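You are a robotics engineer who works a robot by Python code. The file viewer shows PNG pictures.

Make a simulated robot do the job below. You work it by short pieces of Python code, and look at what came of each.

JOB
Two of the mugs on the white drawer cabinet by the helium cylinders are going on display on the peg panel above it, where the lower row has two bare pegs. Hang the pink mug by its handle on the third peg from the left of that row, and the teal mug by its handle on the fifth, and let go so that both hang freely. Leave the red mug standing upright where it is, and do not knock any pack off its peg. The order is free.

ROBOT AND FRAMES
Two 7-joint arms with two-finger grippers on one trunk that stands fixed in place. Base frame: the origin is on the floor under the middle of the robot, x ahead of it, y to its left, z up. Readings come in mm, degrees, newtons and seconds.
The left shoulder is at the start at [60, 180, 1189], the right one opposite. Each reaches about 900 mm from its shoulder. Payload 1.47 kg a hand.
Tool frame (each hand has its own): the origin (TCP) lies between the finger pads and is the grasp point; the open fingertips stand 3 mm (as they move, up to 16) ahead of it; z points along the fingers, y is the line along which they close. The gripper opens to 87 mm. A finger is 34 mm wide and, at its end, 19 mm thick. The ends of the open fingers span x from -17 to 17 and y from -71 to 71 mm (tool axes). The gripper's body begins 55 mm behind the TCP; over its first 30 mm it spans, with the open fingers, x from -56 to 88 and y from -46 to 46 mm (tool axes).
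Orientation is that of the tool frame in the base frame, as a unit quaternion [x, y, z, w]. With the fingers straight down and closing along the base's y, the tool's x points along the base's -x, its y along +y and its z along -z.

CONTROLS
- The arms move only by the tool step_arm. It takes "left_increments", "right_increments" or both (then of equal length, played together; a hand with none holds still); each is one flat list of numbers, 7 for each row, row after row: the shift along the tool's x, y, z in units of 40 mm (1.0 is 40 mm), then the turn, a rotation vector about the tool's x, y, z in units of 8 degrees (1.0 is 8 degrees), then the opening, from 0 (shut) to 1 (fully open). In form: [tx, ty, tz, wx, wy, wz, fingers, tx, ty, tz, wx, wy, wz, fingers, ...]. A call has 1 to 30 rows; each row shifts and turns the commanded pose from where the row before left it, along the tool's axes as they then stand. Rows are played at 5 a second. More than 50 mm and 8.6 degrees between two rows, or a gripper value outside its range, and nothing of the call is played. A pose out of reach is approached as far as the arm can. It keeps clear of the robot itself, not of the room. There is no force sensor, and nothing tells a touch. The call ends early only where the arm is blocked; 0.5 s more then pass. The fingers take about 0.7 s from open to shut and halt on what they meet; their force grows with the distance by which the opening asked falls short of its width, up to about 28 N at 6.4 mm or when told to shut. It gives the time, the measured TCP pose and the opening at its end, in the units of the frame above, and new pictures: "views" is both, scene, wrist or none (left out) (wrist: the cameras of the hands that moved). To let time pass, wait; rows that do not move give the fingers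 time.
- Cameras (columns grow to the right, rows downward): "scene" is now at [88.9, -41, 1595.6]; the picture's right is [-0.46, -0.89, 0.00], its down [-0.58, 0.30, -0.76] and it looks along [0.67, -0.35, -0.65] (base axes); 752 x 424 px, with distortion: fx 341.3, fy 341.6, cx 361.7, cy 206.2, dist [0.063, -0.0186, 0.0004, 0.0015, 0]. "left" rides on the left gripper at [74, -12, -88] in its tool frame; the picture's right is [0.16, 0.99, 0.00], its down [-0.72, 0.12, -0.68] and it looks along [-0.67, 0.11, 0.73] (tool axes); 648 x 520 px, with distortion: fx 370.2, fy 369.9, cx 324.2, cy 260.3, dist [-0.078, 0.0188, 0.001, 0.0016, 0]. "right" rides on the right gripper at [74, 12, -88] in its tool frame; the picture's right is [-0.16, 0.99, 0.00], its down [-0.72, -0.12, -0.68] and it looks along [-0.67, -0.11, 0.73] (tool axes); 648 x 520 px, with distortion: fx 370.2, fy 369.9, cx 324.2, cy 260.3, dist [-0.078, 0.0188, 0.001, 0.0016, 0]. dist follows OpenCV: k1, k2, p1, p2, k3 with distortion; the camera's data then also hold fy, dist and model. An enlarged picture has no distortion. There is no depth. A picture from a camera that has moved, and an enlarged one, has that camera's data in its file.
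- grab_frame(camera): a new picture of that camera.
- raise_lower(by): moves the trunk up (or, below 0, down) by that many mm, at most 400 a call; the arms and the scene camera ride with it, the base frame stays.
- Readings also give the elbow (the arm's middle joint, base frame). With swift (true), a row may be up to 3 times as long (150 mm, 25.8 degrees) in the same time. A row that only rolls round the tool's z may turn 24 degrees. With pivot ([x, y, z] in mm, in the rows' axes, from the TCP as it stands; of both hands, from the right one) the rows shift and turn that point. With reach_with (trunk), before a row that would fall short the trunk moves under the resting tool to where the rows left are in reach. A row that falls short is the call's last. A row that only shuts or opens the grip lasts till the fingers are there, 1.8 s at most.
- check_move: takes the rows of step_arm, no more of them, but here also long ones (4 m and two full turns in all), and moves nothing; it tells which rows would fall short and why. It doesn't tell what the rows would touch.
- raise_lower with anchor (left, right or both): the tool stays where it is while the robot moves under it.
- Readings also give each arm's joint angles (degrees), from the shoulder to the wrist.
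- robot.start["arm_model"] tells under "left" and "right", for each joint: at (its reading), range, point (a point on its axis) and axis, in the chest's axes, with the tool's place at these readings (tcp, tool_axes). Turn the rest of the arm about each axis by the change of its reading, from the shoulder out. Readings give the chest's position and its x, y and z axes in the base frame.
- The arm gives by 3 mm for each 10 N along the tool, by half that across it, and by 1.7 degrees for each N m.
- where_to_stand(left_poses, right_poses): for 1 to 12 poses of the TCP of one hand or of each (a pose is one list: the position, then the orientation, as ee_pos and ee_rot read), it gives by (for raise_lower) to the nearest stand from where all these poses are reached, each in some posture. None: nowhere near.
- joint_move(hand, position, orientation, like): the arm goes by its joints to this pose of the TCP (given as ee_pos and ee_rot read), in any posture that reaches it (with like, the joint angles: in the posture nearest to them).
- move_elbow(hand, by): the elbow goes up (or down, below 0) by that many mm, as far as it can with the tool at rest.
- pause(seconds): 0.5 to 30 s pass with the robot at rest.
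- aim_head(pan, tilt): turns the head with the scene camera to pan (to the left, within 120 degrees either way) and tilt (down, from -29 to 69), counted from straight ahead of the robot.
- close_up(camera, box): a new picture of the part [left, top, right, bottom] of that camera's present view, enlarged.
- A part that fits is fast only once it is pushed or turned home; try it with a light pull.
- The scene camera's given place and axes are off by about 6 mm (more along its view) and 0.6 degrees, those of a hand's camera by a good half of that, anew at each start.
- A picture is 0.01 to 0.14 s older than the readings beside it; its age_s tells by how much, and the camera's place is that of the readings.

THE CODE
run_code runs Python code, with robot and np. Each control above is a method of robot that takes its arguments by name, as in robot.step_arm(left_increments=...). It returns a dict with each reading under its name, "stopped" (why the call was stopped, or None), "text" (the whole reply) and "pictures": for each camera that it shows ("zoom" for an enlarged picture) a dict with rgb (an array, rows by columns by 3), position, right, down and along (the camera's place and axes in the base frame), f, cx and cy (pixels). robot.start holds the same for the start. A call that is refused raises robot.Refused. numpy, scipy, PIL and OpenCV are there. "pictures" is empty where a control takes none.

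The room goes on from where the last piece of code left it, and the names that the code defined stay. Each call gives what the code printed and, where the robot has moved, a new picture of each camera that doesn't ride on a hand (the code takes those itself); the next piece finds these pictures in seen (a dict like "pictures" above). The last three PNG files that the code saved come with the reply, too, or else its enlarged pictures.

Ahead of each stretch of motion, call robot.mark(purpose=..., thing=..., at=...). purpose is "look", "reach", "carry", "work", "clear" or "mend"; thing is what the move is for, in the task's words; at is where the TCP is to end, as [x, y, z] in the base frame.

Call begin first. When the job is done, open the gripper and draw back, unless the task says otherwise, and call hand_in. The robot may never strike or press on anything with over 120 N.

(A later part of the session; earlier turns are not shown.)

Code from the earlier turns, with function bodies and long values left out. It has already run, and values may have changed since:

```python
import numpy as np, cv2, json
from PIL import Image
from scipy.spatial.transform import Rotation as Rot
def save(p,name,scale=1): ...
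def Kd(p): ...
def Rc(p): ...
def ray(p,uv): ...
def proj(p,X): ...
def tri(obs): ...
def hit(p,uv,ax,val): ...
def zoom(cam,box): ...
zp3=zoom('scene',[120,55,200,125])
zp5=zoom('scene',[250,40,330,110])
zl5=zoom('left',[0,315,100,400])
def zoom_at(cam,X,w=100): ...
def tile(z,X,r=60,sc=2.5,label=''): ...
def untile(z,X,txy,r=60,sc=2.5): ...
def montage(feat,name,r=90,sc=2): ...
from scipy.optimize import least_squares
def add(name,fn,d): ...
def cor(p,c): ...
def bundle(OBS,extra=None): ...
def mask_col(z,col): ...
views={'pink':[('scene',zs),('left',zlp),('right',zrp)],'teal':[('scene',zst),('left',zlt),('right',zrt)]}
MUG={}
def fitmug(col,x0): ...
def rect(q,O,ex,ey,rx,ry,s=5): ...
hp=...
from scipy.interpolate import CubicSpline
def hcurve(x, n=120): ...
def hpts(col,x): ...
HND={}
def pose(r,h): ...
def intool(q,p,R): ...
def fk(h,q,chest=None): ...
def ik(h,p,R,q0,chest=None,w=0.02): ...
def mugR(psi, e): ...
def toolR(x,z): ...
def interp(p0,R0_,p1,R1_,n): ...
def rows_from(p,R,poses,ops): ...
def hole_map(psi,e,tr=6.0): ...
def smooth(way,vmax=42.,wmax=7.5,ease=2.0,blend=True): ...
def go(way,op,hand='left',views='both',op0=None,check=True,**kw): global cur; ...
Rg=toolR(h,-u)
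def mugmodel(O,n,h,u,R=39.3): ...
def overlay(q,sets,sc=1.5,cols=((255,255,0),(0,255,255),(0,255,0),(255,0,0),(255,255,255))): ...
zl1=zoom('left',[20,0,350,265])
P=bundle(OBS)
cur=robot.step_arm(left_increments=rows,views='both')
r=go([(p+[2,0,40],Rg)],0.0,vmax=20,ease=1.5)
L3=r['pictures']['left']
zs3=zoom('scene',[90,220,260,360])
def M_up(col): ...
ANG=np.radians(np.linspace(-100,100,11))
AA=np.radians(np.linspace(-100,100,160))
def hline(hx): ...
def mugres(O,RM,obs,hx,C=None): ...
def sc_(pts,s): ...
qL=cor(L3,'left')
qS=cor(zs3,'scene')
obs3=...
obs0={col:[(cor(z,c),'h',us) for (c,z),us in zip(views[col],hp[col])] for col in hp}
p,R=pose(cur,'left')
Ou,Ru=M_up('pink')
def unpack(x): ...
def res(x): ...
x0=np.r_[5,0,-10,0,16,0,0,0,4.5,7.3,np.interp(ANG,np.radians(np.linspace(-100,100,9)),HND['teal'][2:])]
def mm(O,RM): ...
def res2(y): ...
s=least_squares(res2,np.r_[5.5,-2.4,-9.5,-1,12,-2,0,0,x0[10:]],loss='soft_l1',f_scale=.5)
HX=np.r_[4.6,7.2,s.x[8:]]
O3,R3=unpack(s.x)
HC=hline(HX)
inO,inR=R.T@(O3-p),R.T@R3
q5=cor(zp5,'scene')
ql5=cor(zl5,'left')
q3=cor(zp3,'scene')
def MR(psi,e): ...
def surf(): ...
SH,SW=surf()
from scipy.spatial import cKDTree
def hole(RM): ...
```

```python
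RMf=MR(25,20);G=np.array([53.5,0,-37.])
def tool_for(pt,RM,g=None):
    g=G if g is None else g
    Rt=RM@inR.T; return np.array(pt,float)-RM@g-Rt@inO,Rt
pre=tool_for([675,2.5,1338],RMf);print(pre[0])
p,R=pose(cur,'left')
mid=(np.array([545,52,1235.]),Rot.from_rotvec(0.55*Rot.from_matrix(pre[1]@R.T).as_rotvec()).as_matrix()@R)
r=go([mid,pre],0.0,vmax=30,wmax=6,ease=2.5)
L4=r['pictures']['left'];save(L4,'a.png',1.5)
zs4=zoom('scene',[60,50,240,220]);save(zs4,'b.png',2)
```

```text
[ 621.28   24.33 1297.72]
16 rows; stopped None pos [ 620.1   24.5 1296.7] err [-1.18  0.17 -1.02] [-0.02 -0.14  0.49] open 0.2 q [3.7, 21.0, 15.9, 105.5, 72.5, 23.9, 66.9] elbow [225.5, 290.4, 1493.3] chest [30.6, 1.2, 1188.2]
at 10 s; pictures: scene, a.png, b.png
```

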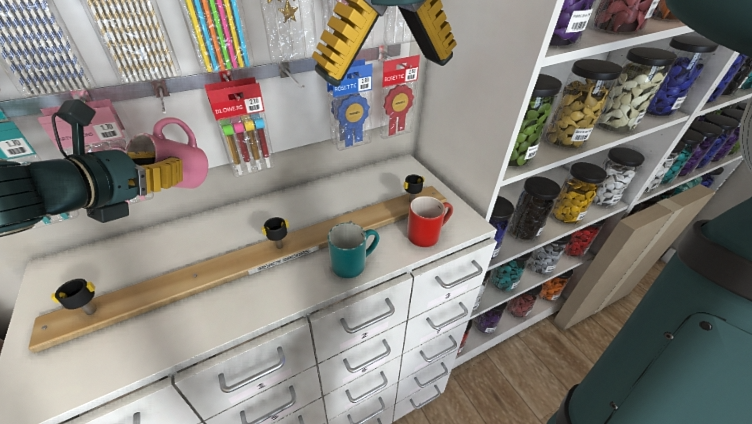

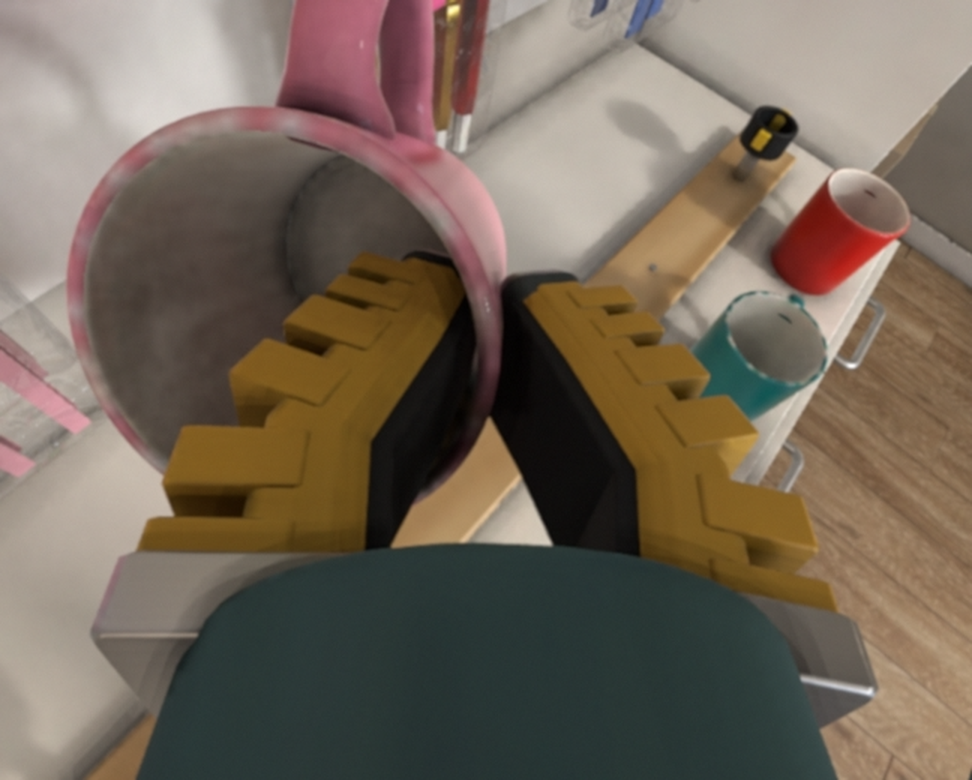

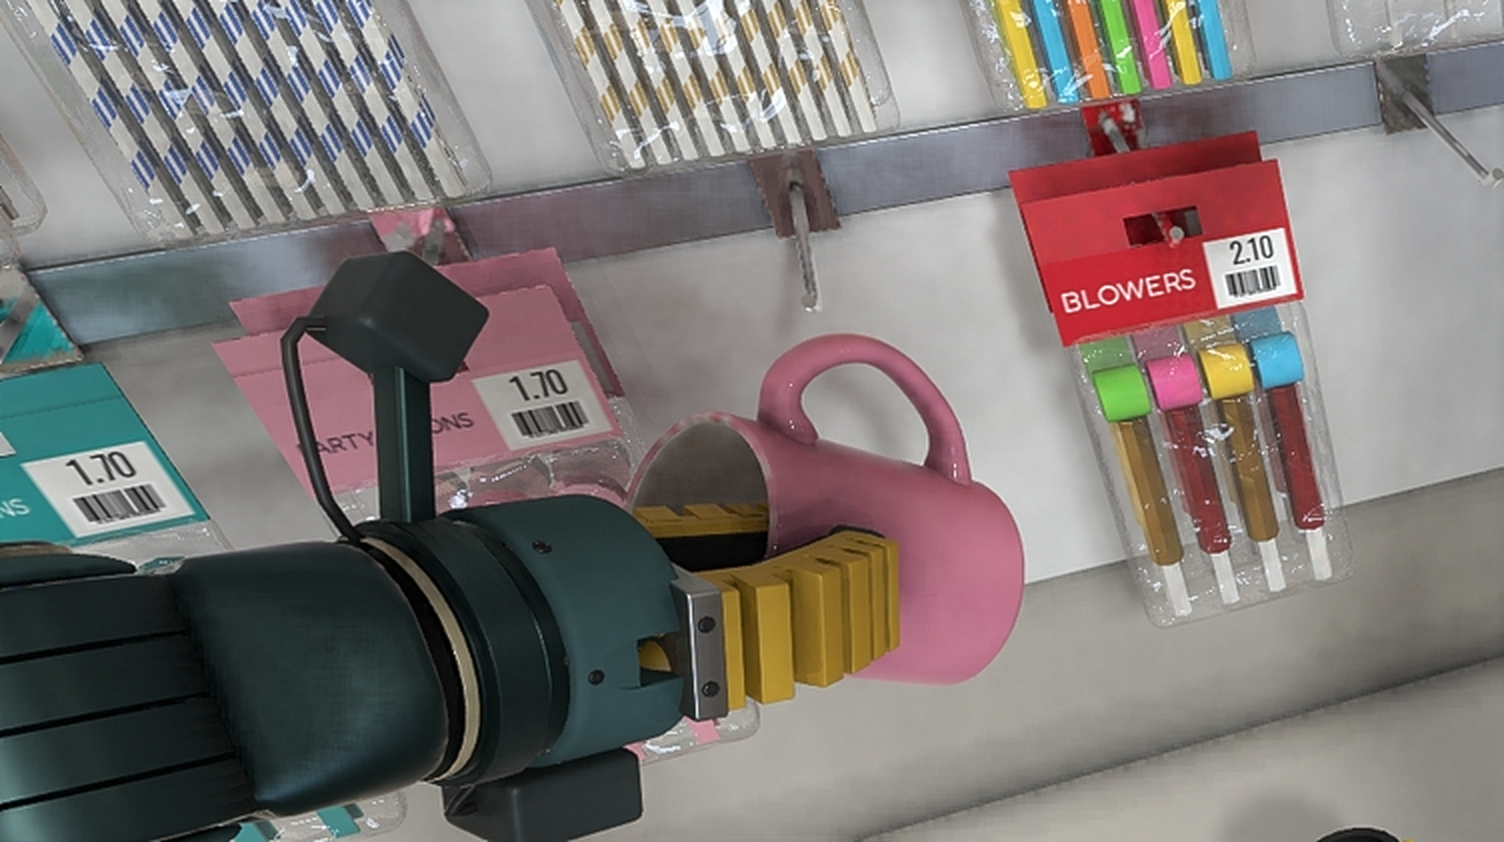

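```python
def fitpose(obs,O0,R0_):
    f=lambda x: mugres(O0+x[:3],Rot.from_rotvec(np.radians(x[3:])).as_matrix()@R0_,obs,HX,HC)
    s=least_squares(f,np.zeros(6),loss='soft_l1',f_scale=.5);print('res',np.round(s.fun,1))
    return O0+s.x[:3],Rot.from_rotvec(np.radians(s.x[3:])).as_matrix()@R0_
def describe(O,RM):
    h,n,u=RM.T;print('O',O,'h',h,'n',n,'u',u,'psi',np.degrees(np.arctan2(-u[0],u[1])).round(1),'e',np.degrees(np.arcsin(u[2])).round(1),'hole',O+RM@G)
qL=cor(L4,'left');qS=cor(zs4,'scene')
obs4=[(qL,'rim',sc_([(67,290),(80,220),(120,157),(180,118),(250,106),(80,360),(115,425),(160,470),(470,452),(435,488)],1.5)),
(qL,'inner',sc_([(87,290),(105,222),(160,155),(250,129),(340,152),(410,205),(455,262)],1.5)),
(qL,'bot',sc_([(505,235),(485,185),(455,157)],1.5)),
(qL,'h',sc_([(294,5),(287,60),(389,5),(379,50),(433,20),(432,90)],1.5)),
(qS,'h',sc_([(762,385),(790,350),(850,334),(900,351),(945,400),(966,450),(803,397),(825,372),(860,363),(895,383),(925,425)],2)),
(qS,'bot',sc_([(1025,560),(1010,510),(1010,630),(975,675)],2)),(qS,'side',sc_([(900,683),(870,450)],2)),(qS,'rim',sc_([(710,412),(665,435),(635,475)],2))]
p,R=pose(cur,'left')
O4,R4=fitpose(obs4,p+R@inO,Rot.from_rotvec(np.radians(-15)*R[:,1]).as_matrix()@R@inR);describe(O4,R4)
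print('change in hand',np.degrees(Rot.from_matrix((R.T@R4)@inR.T).as_rotvec()),R.T@(O4-p),inO)
Image.fromarray(overlay(qL,mm(O4,R4),1.5)).save('a.png');Image.fromarray(overlay(qS,mm(O4,R4)+[np.array([[732.1,2.5,1339.8]])],2)).save('b.png')
g=robot.grab_frame(camera='left');L4b=g['pictures']['left'];print(g.get('clock'),np.abs(L4b['rgb'].astype(int)-L4['rgb']).mean())
save(L4b,'c.png',1.5)
```

```text
res [ 0.4 -0.1 -0.1 -0.1 -0.1  0.7  1.   0.9  1.2  1.   0.8 -0.   0.1  0.1 -0.3 -0.6  0.2 -0.1 -0.6 -1.9  0.4  0.7 -2.4 -0.1 -0.3  0.1  0.2 -0.   0.4  0.6 -0.4
  0.8  0.2 -0.1 -1.  -0.5 -0.1  1.9  1.4  0.9  0.7 -1.   0.1  0.4 -0.6 -0.1]
O [ 650.34   52.28 1304.91] h [ 0.29 -0.55  0.78] n [0.87 0.49 0.02] u [-0.39  0.68  0.62] psi 30.2 e 38.4 hole [ 680.33   -2.26 1323.82]
change in hand [  5.   -18.05   2.83] [  5.79 -41.02  -6.06] [  1.23 -40.83  -2.69]
None 10.606917735042735
at 10 s; pictures: a.png, b.png, c.png
```

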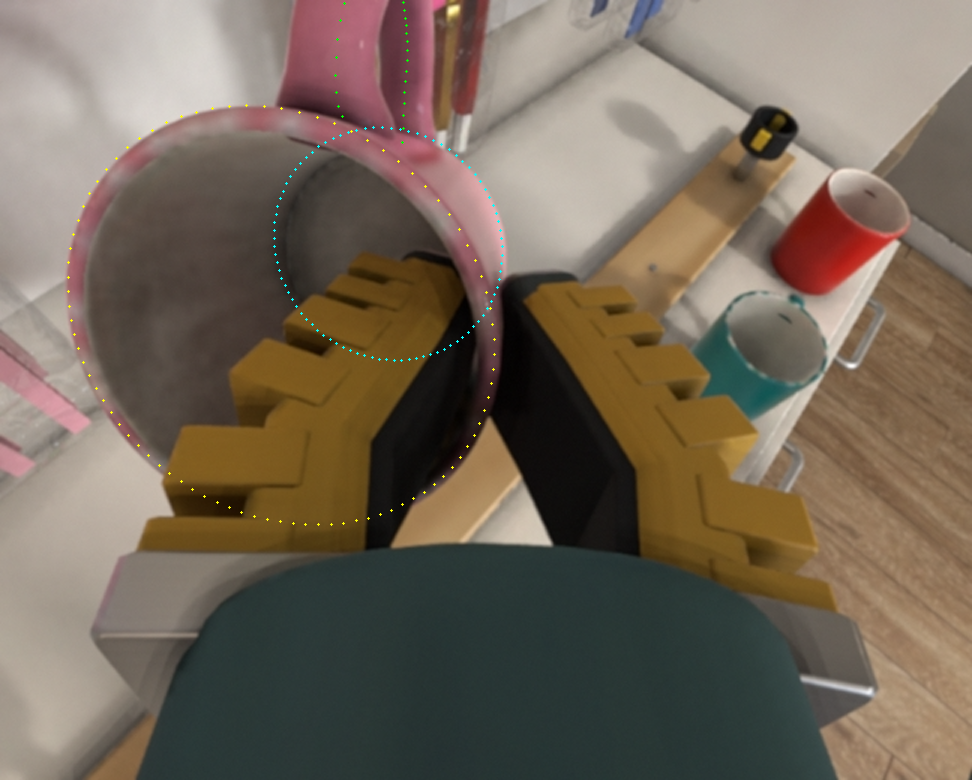

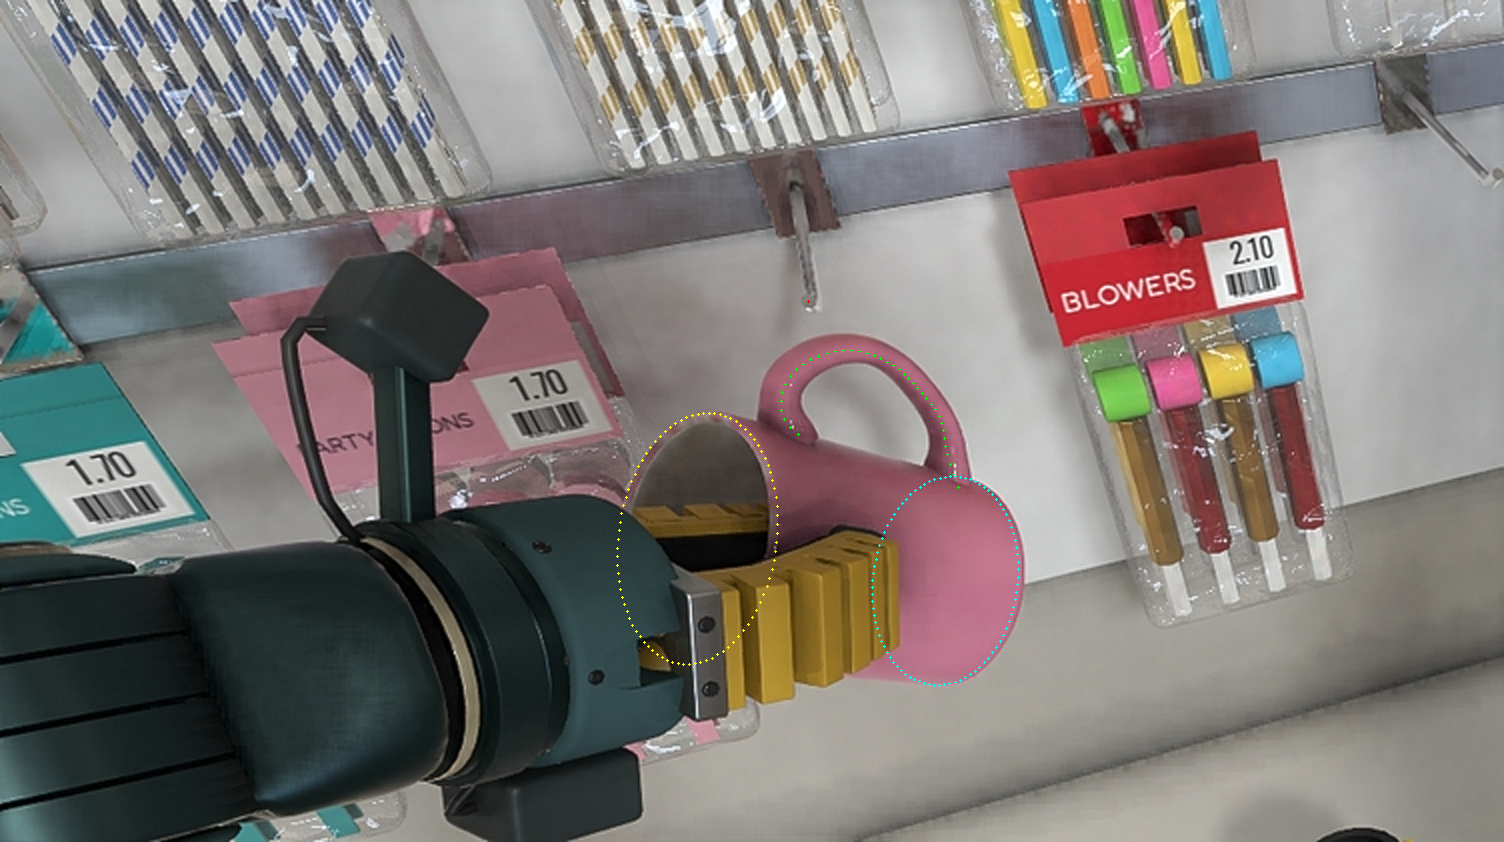

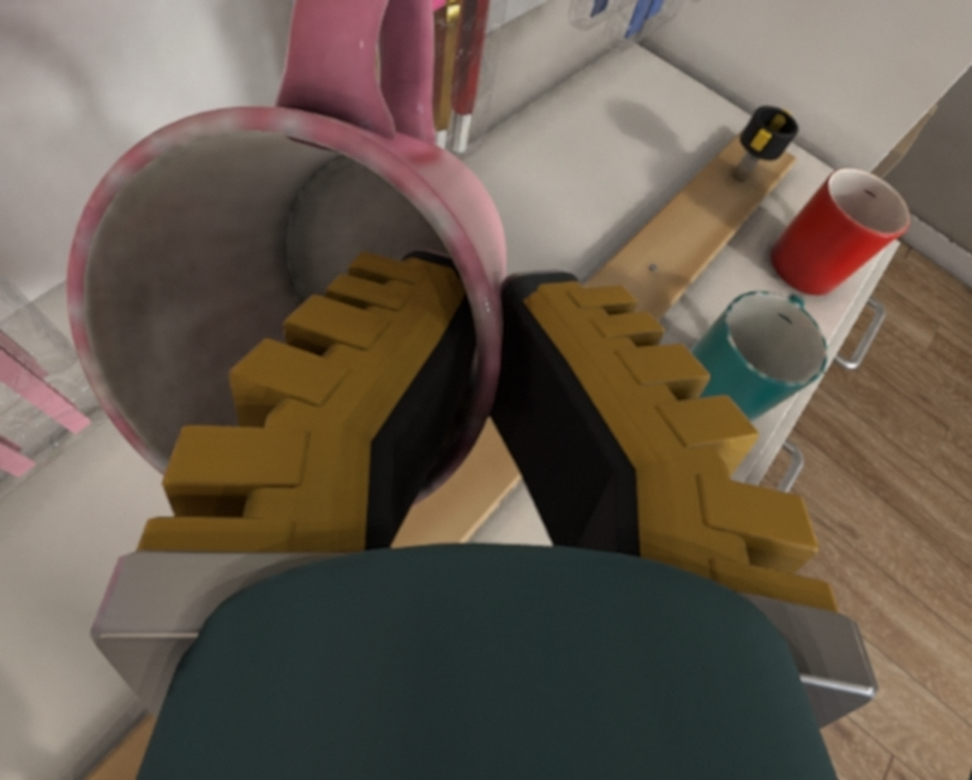

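```python
inO,inR=R.T@(O4-p),R.T@R4
RMf=MR(28,26);G,d=hole(RMf);print(G,d)
pre=tool_for([714,2.5,1338],RMf);print(pre[0],pre[1][:,2])
fin=tool_for([778,2.5,1326],RMf);print('peg2 tip in tool',fin[1].T@(np.array([732.6,127.5,1340])-fin[0]))
Wm=fin[0]+fin[1]@inO+SW@RMf.T;print('max y beyond x 765',Wm[Wm[:,0]>765,1].max())
r=go([pre],0.0,vmax=14,wmax=3,ease=2)
L5=r['pictures']['left'];save(L5,'a.png',1.5)
zs5=zoom('scene',[90,70,230,190]);save(zs5,'b.png',2)
p,R=pose(cur,'left')
Image.fromarray(overlay(cor(L5,'left'),mm(p+R@inO,R@inR),1.5)).save('a.png');Image.fromarray(overlay(cor(zs5,'scene'),mm(p+R@inO,R@inR)+[np.array([[732.1,2.5,1339.8]])],2)).save('b.png')
```

```text
[ 53.5   0.  -37.5] 12.209746153277596
[ 656.83   24.56 1301.27] [ 0.58 -0.8  -0.16]
peg2 tip in tool [ 40.76 -68.17 -83.66]
max y beyond x 765 77.11967532183363
7 rows; stopped None pos [ 657.3   24.6 1300. ] err [ 0.47  0.04 -1.27] [ 0.29 -0.   -0.5 ] open 0.2 q [10.2, 28.6, 21.1, 100.0, 88.0, 31.9, 50.6] elbow [264.6, 306.5, 1464.5] chest [30.7, 1.0, 1188.2]
at 12 s; pictures: scene, a.png, b.png
```

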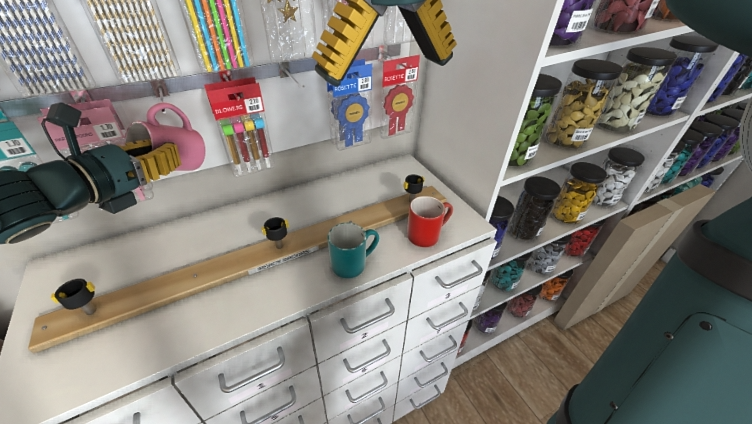

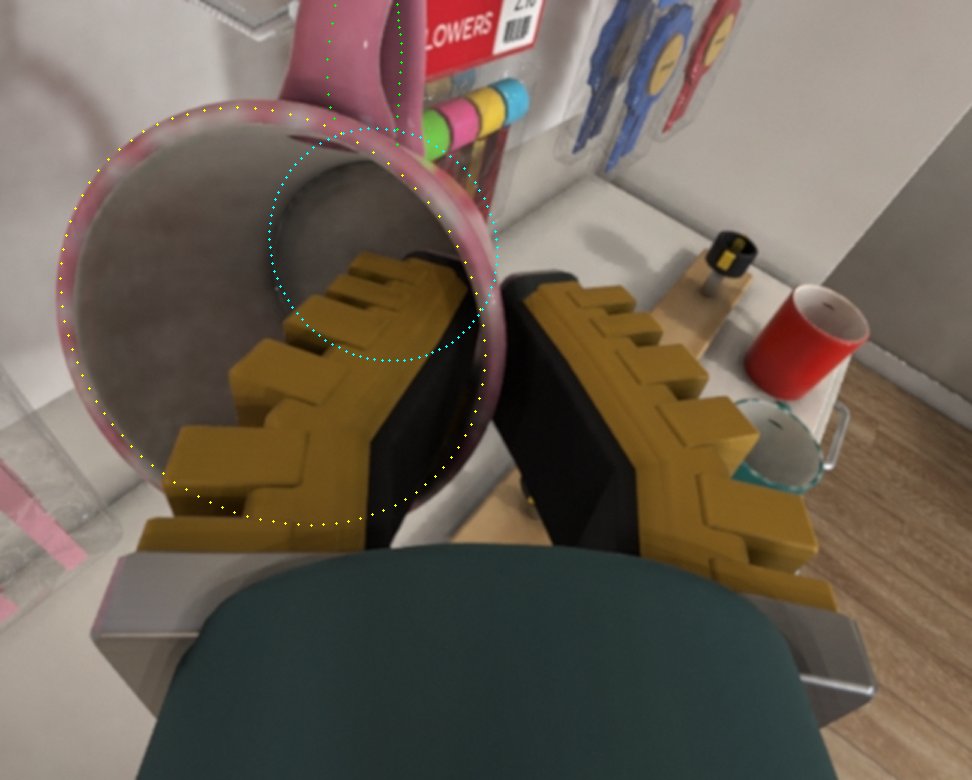

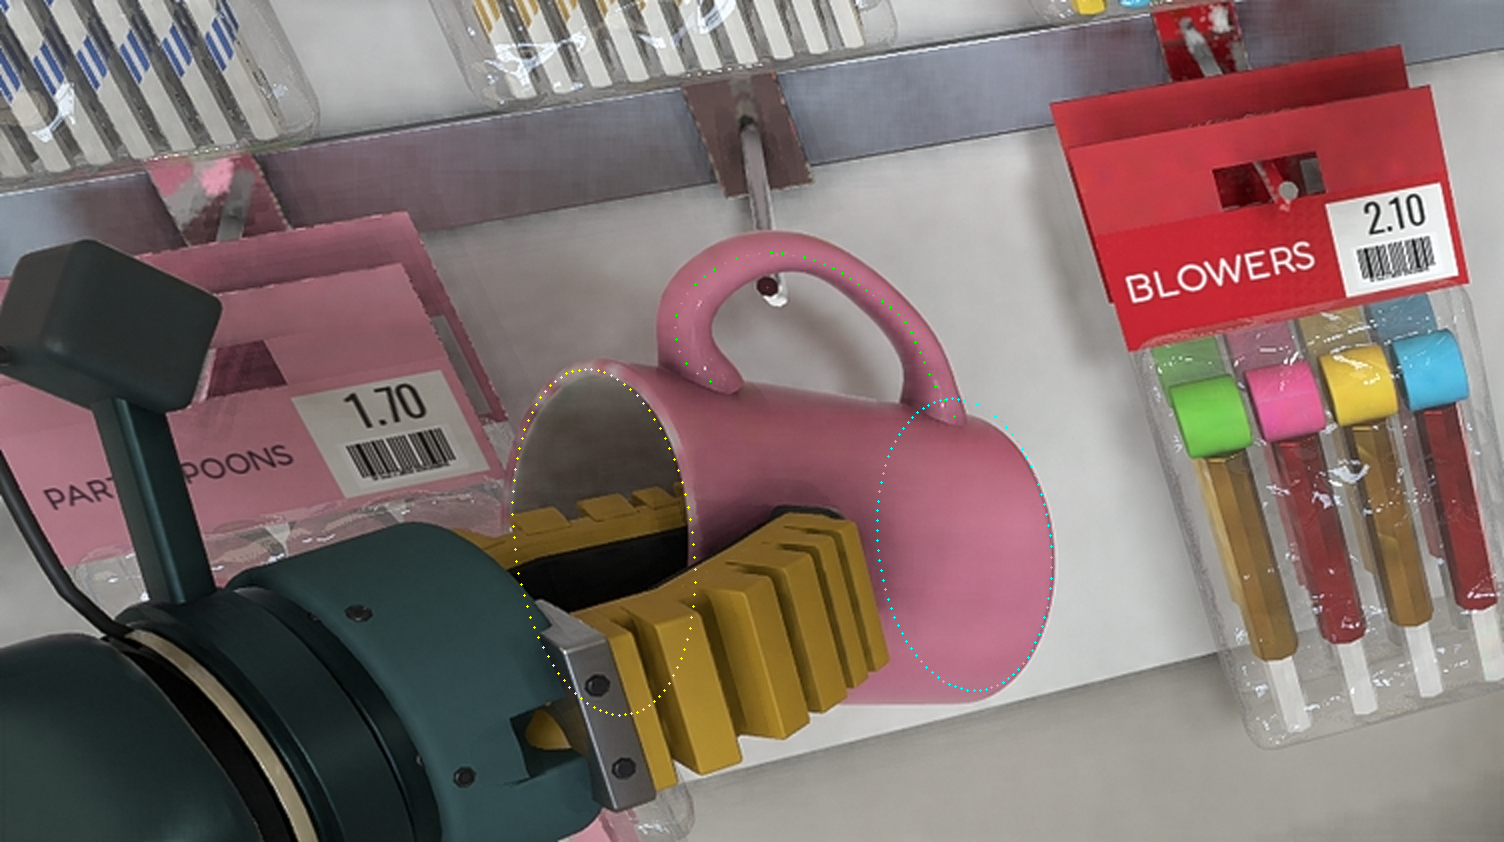

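```python
qL=cor(L5,'left');qS=cor(zs5,'scene')
obs5=[(qL,'rim',sc_([(57,290),(70,220),(115,153),(180,111),(250,99),(70,365),(110,432),(160,485),(470,460),(430,497)],1.5)),
(qL,'inner',sc_([(77,290),(95,222),(160,149),(250,123),(340,143),(410,195),(462,262)],1.5)),
(qL,'h',sc_([(299,5),(292,60),(390,5),(380,50),(426,20),(423,90)],1.5)),
(qS,'h',sc_([(657,325),(690,260),(770,230),(840,248),(910,305),(952,370),(712,322),(740,284),(785,271),(840,289),(890,335)],2)),
(qS,'bot',sc_([(1054,560),(1035,480),(1000,430),(1040,650),(1000,693)],2)),(qS,'side',sc_([(900,703),(820,391)],2)),(qS,'rim',sc_([(590,359),(540,390),(510,450)],2))]
O5,R5=fitpose(obs5,p+R@inO,R@inR);describe(O5,R5)
print('change in hand',np.degrees(Rot.from_matrix((R.T@R5)@inR.T).as_rotvec()),R.T@(O5-p),inO)
zl5b=zoom('left',[110,0,290,140])
def pegpts(tip):
    tip=np.array(tip,float);b=tip+[16.5,0,-9.5];return np.r_[np.linspace(tip,b,8),np.linspace(b,b+[112,0,1],30)]
tip3=np.array([732.1,2.5,1339.8])
Image.fromarray(overlay(cor(zl5b,'left'),mm(O5,R5)+[pegpts(tip3)],2)).save('a.png')
print(qL['position'],p+R@np.array([74,-12,-88]),L5['position'],R.T@(L5['position']-p))
```

```text
res [ 0.5  0.2 -0.2 -0.2 -0.3  0.8  0.5  1.   1.5  1.   1.1  0.4 -0.1 -0.1 -0.3 -0.7  0.2  0.2  0.4 -2.9 -0.6 -0.9 -0.9 -0.6 -0.3  0.6  0.5 -0.5  0.7  0.4 -0.5
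 -0.9 -1.1 -0.5  1.3  0.5 -0.1  2.1  0.7 -1.3 -0.8  0.9  0.1  0.3]
O [ 685.49   52.85 1308.04] h [ 0.22 -0.43  0.87] n [0.88 0.47 0.01] u [-0.42  0.77  0.49] psi 28.6 e 29.2 hole [ 713.16    0.91 1336.44]
change in hand [ 1.01 -2.85  0.6 ] [  8.26 -39.06  -7.98] [  5.79 -41.02  -6.06]
[ 627.49   91.08 1385.15] [ 625.92   94.3  1386.72] [ 627.3   93.  1386.7] [ 74.29 -12.37 -86.16]
at 12 s; pictures: a.png
```

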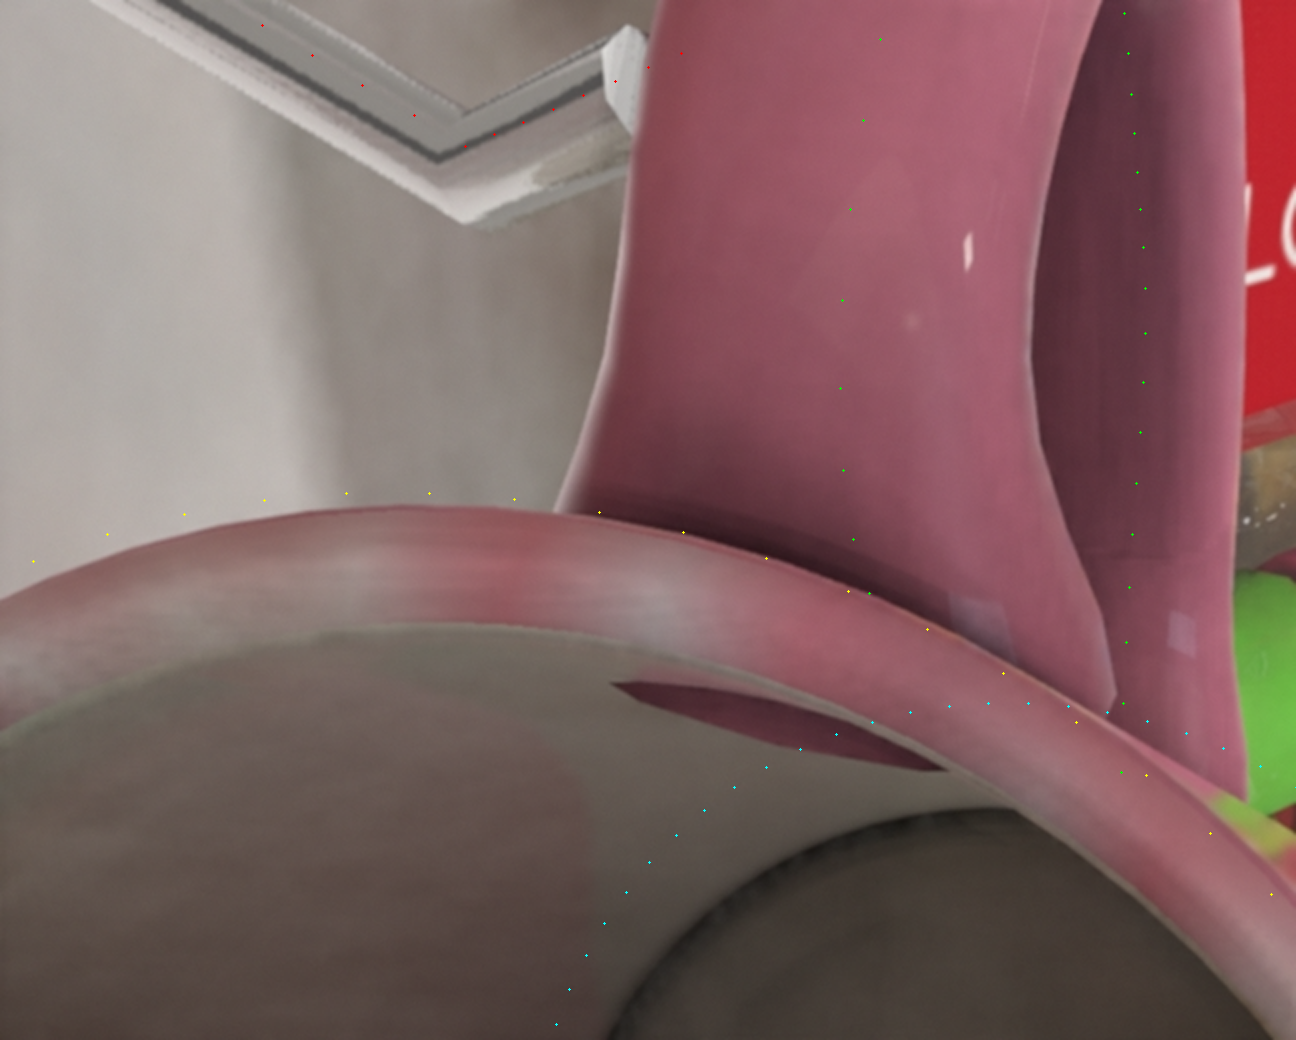

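```python
inO,inR=R.T@(O5-p),R.T@R5
def apex(RM,rod=2.7):
    T=cKDTree((np.r_[SH,SW]@RM.T)[:,1:]);g=(RM@G)[1:];out=[]
    for dy in np.arange(-16,17,2.):
        dz=0
        while T.query(g+[dy,dz])[0]>rod and dz<30: dz+=.1
        out.append((dy,dz))
    return np.array(out)
ap=apex(R5);print(ap.T);com=R5@(np.array([5.7,0,-53.7])-G);print('com rel hole',com)
RMf=R5
i=ap[:,1].argmax();dy,dz=ap[i];print(dy,dz)
yh=2.5-min(dy,4)
way=[tool_for([736,2.0,1337],RMf),tool_for([753,1.5,1333],RMf),tool_for([772,yh,1329],RMf),tool_for([776,yh,1330-dz+0.5],RMf)]
fin=way[-1];Wm=fin[0]+fin[1]@inO+SW@RMf.T;print('max y beyond x 765',Wm[Wm[:,0]>765,1].max(),'peg2 tip in tool',fin[1].T@(np.array([732.6,127.5,1340])-fin[0]))
robot.mark(purpose='carry',thing='pink mug',at=[float(v) for v in fin[0]])
r=go(way,0.0,vmax=10,wmax=3,ease=1.5)
L6=r['pictures']['left'];zs6=zoom('scene',[90,60,230,180])
p,R=pose(cur,'left')
Image.fromarray(overlay(cor(L6,'left'),mm(p+R@inO,R@inR)+[pegpts(tip3)],1.5)).save('a.png');Image.fromarray(overlay(cor(zs6,'scene'),mm(p+R@inO,R@inR)+[tip3[None]],2)).save('b.png')
```

```text
[[-16.  -14.  -12.  -10.   -8.   -6.   -4.   -2.    0.    2.    4.    6.    8.   10.   12.   14.   16. ]
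 [  0.    0.    0.    2.5   5.2   7.3   9.   10.4  11.3  11.8  11.9  11.8  11.2  10.1   0.    0.    0. ]]
com rel hole [ -3.97   8.3  -49.63]
4.0 11.899999999999974
max y beyond x 765 75.92308704591686 peg2 tip in tool [ 46.93 -69.36 -87.05]
9 rows; stopped None pos [ 719.1   23.3 1283.5] err [-1.04  1.11  1.34] [-0.01 -0.18 -0.08] open 0.2 q [7.3, 38.3, 18.0, 85.8, 79.3, 33.0, 58.8] elbow [314.0, 288.7, 1433.7] chest [30.8, 1.2, 1188.2]
at 14 s; pictures: scene, a.png, b.png
```

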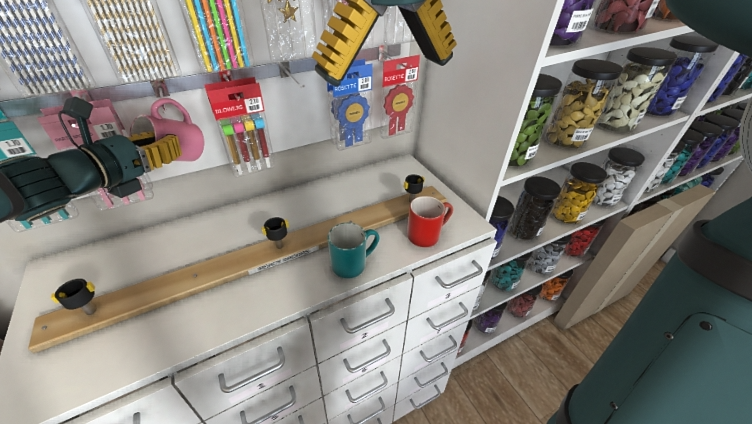

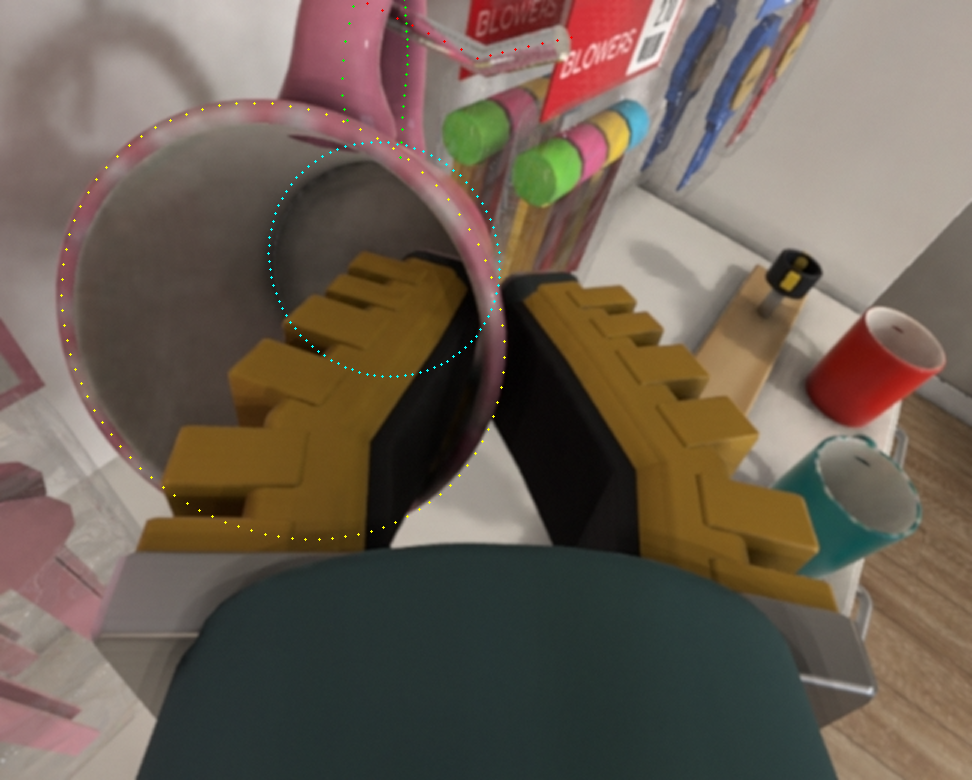

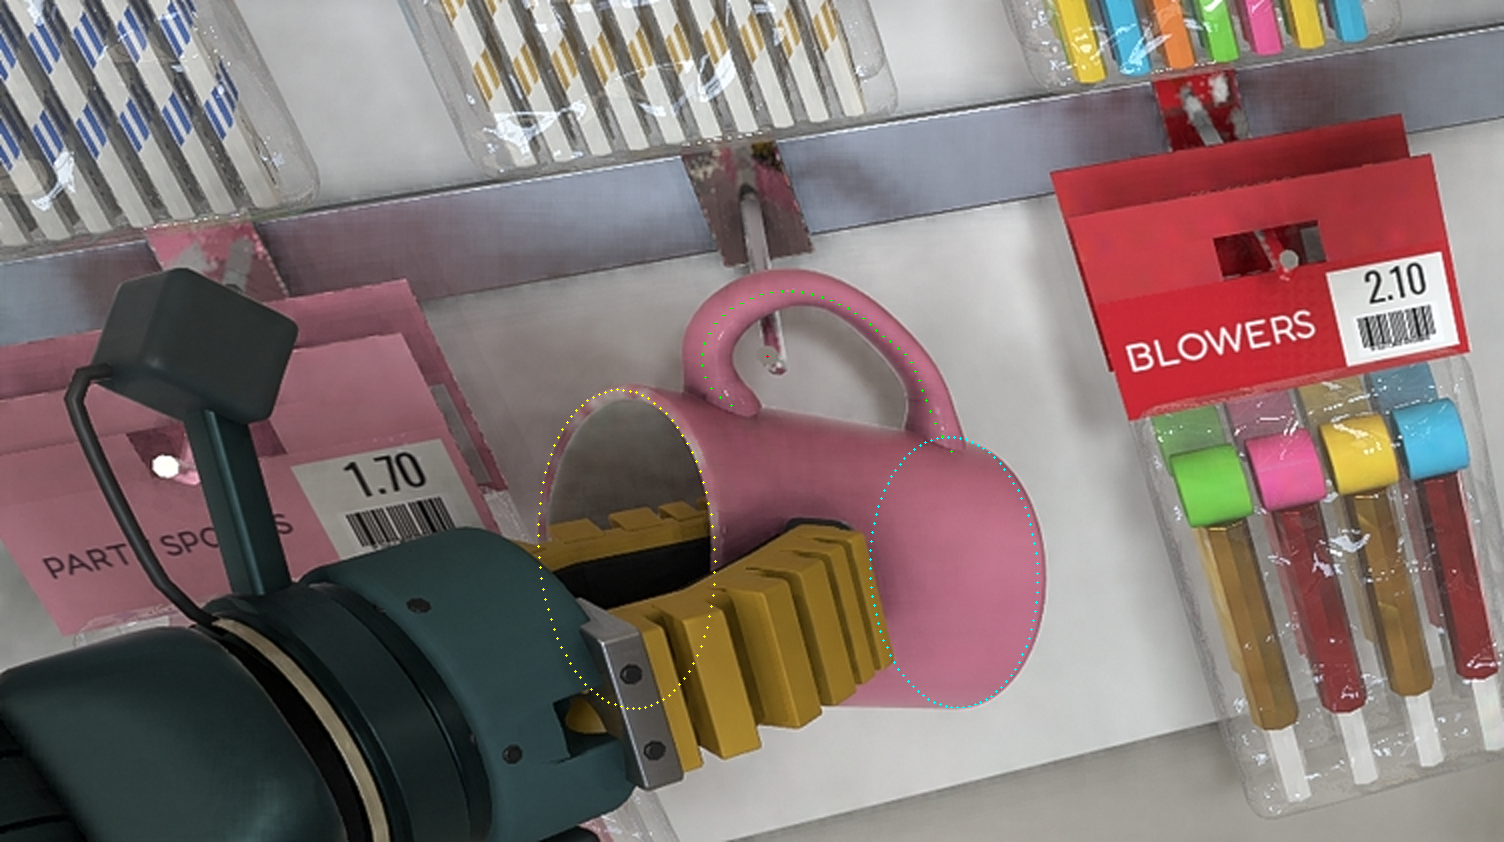

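```python
p,R=pose(cur,'left');u_=(R@inR)[:,2]
dirr=(u_-R[:,2]);dirr/=np.linalg.norm(dirr);print(dirr)
p1=p+[0,0,-2.5];pe=p1+dirr*42+[-38,8,0]
robot.mark(purpose='clear',thing='pink mug',at=[float(v) for v in pe])
ps=smooth([(p1,R),(p1+dirr*32,R),(pe,R)],vmax=20,ease=1.5)
rows=rows_from(p,R,[(p1,R),(p1,R),(p1,R),(p1,R)]+ps,[0,0.4,0.4,0.4]+[0.4]*len(ps))
print(robot.check_move(left_increments=rows)['text'])
cur=robot.step_arm(left_increments=rows,views='both');print(cur['text'])
L7=cur['pictures']['left'];save(L7,'a.png',1.5);zs7=zoom('scene',[90,60,230,180]);save(zs7,'b.png',2)
```

```text
[-0.5   0.8   0.33]
every row is in reach
clock: 16.7
left_ee_pos: [661.6, 63.4, 1293.8]
left_ee_rot: [0.681, -0.338, 0.572, 0.308]
left_opening: 36.3
left_joint angles: [13.6, 27.9, 19.4, 99.4, 84.0, 36.5, 53.1]
left_elbow: [257.5, 319.0, 1464.0]
right_ee_pos: [400.6, -235.3, 1476.0]
right_ee_rot: [0.0, 1.0, 0.0, 0.001]
right_opening: 86.9
right_joint angles: [-15.2, -0.1, 3.0, 78.4, -19.9, 107.1, 13.2]
right_elbow: [94.1, -294.7, 1537.7]
left joints allow a turn about the tool's z of: [340.0, -120.0]
trunk travel left (down, up): [-189.0, 41.0]
chest position: [30.4, 1.1, 1188.2]
chest axes: [[1.0, 0.0, 0.0], [0.0, 1.0, 0.0], [0.0, 0.0, 1.0]]
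head pan, tilt: [-27.5, 40.8]
at 17 s; pictures: scene, a.png, b.png
```

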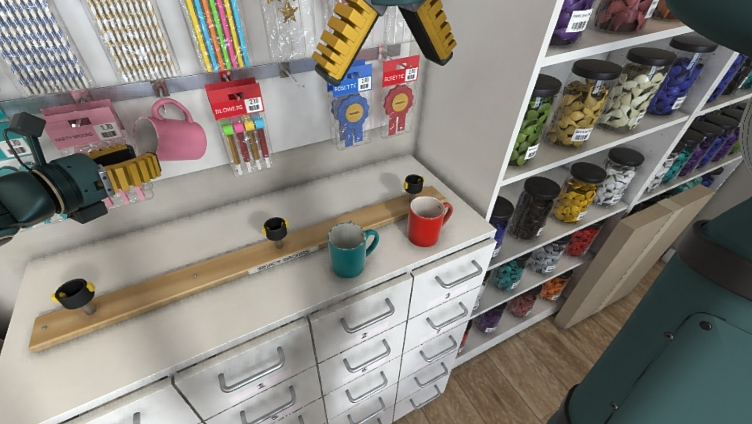

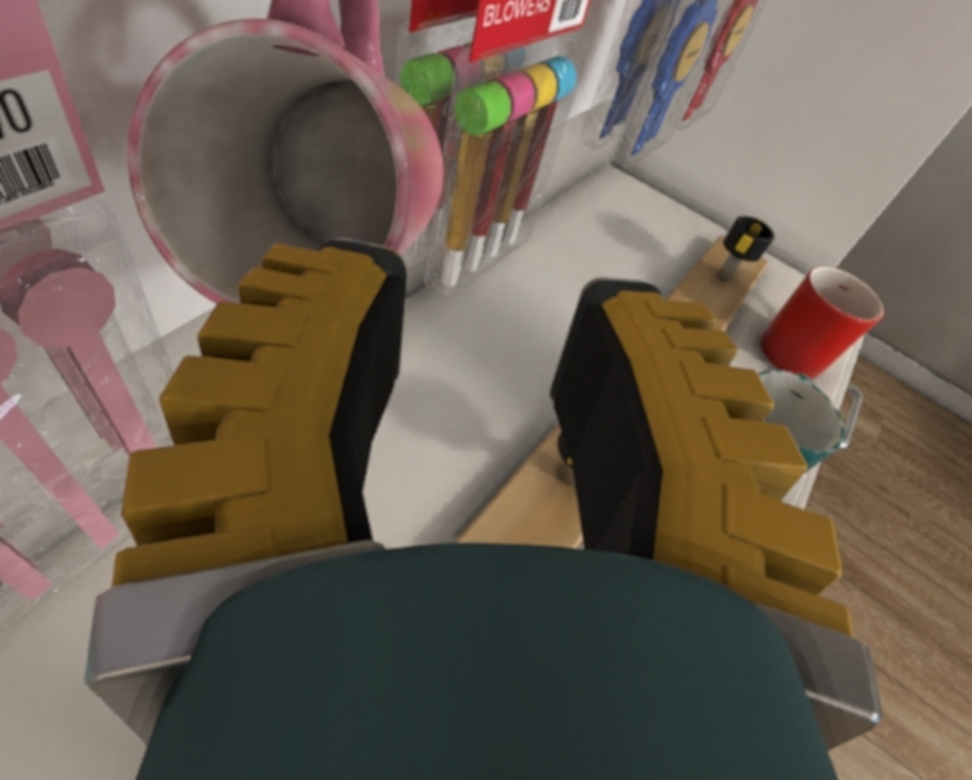

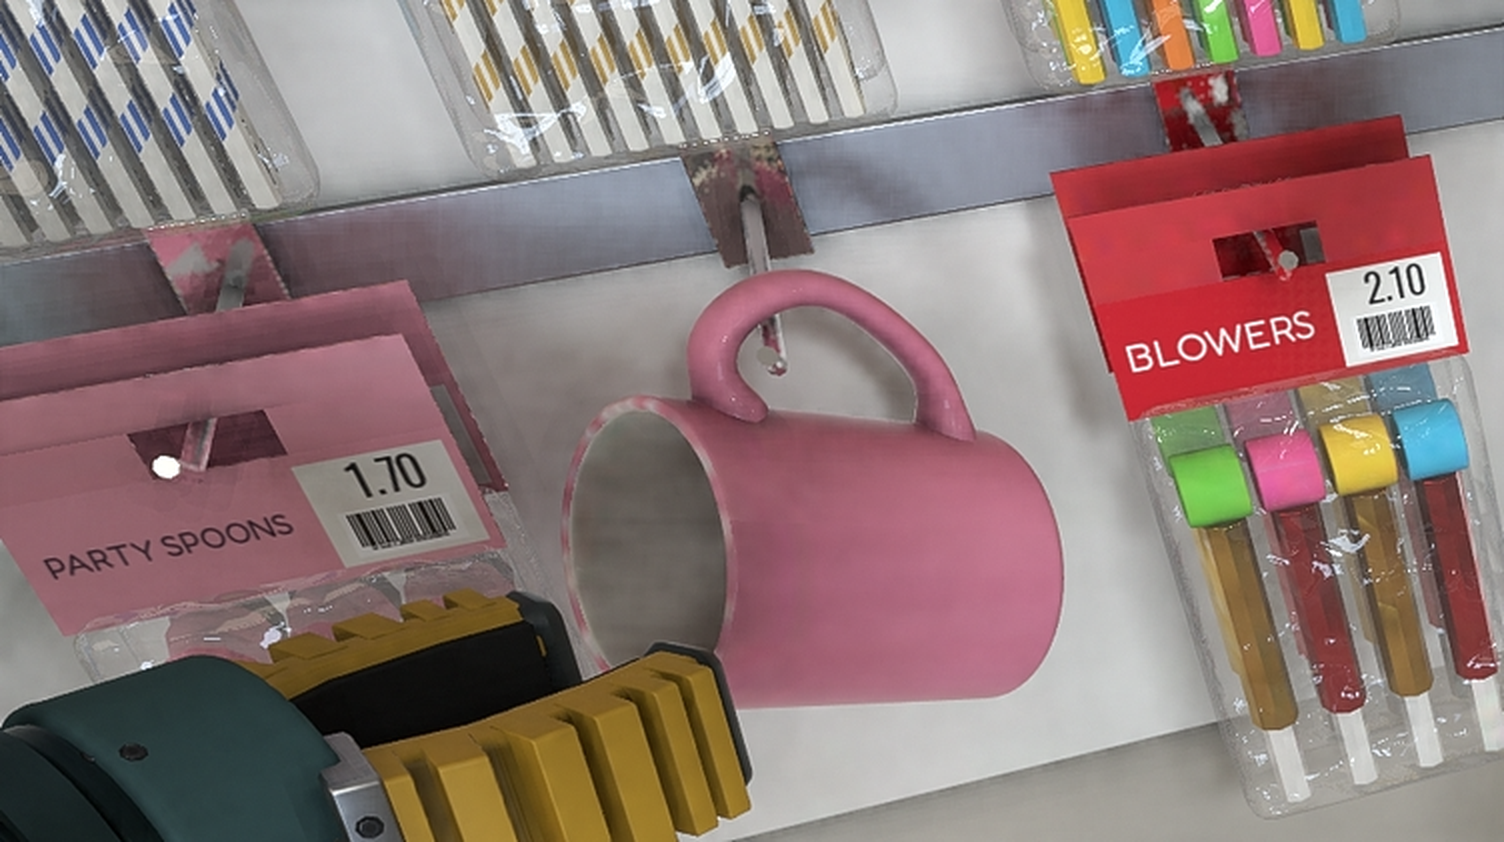

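```python
c=MUG['teal'];pg=np.array([c[0]-38.0,c[1],c[2]-25])
robot.mark(purpose='reach',thing='teal mug',at=[float(v) for v in pg])
p,R=pose(cur,'left')
def Rmix(Ra,Rb,t): return Rot.from_rotvec(t*Rot.from_matrix(Rb@Ra.T).as_rotvec()).as_matrix()@Ra
way=[(np.array([585,-45,1225.]),Rmix(R,Rg,.42)),(np.array([512,-215,1165.]),Rmix(R,Rg,.9)),(pg+[0,0,72],Rg)]
q=np.array(cur['left_joint angles'])
for p_,R_ in smooth([(p,R)]+way):
    q,err=ik('left',p_,R_,q);J=fk('left',q)[2]
    seg=np.linspace(J[3],J[5],20);d=np.linalg.norm(seg-[400,-170,1476],axis=1).min()
    print(p_,J[3],J[5],round(d))
r=go(way,0.4)
if r:
    L8=r['pictures']['left'];zl8=zoom('left',[20,0,350,265])
    Image.fromarray(overlay(cor(zl8,'left'),mm(*M_up('teal'))+[P['s3'][None]],2)).save('a.png')
```

```text
[ 657.52   58.91 1290.03] [ 258.69  315.62 1464.63] [ 549.62  214.23 1325.38] 432
[ 645.43   44.82 1278.89] [ 255.61  307.08 1470.79] [ 543.86  199.93 1330.29] 418
[ 629.7    24.68 1264.54] [ 252.78  292.49 1478.76] [ 537.14  177.03 1336.91] 394
[ 614.45    3.09 1250.81] [ 251.14  273.58 1486.39] [ 531.42  149.92 1343.35] 367
[ 599.72  -19.84 1237.76] [ 250.22  249.95 1493.31] [ 526.6   118.78 1349.36] 337
[ 585.55  -44.01 1225.47] [ 249.58  221.89 1498.73] [ 522.55   83.85 1354.7 ] 303
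[ 571.54  -70.61 1214.56] [ 248.64  189.59 1501.89] [ 518.7    44.11 1359.7 ] 266
[ 557.47 -100.2  1205.07] [ 247.22  153.7  1501.69] [ 514.67   -0.79 1364.14] 226
[ 543.84 -131.38 1196.04] [ 245.94  115.93 1496.87] [ 510.78  -49.19 1366.84] 184
[ 531.1  -162.72 1186.51] [ 245.55   77.79 1486.56] [ 507.35  -99.39 1366.63] 146
[ 519.76 -192.8  1175.51] [ 246.76   40.52 1470.16] [ 504.71 -149.66 1362.4 ] 115
[ 510.29 -220.2  1161.9 ] [ 250.06    5.09 1447.17] [ 503.21 -198.25 1352.91] 100
[ 504.76 -238.66 1147.53] [ 254.36  -20.27 1424.55] [ 503.08 -233.06 1339.84] 104
[ 503.1  -244.64 1142.41] [ 256.01  -28.48 1415.9 ] [ 503.12 -244.54 1334.81] 107
14 rows; stopped None pos [ 501.1 -244.1 1143.7] err [-2.    0.54  1.29] [-0.24  0.24  0.32] open 36.3 q [-55.9, 60.9, -20.7, 65.5, 4.2, 69.6, 131.7] elbow [258.4, -23.3, 1419.6] chest [30.3, 1.1, 1188.2]
at 20 s; pictures: scene, a.png
```

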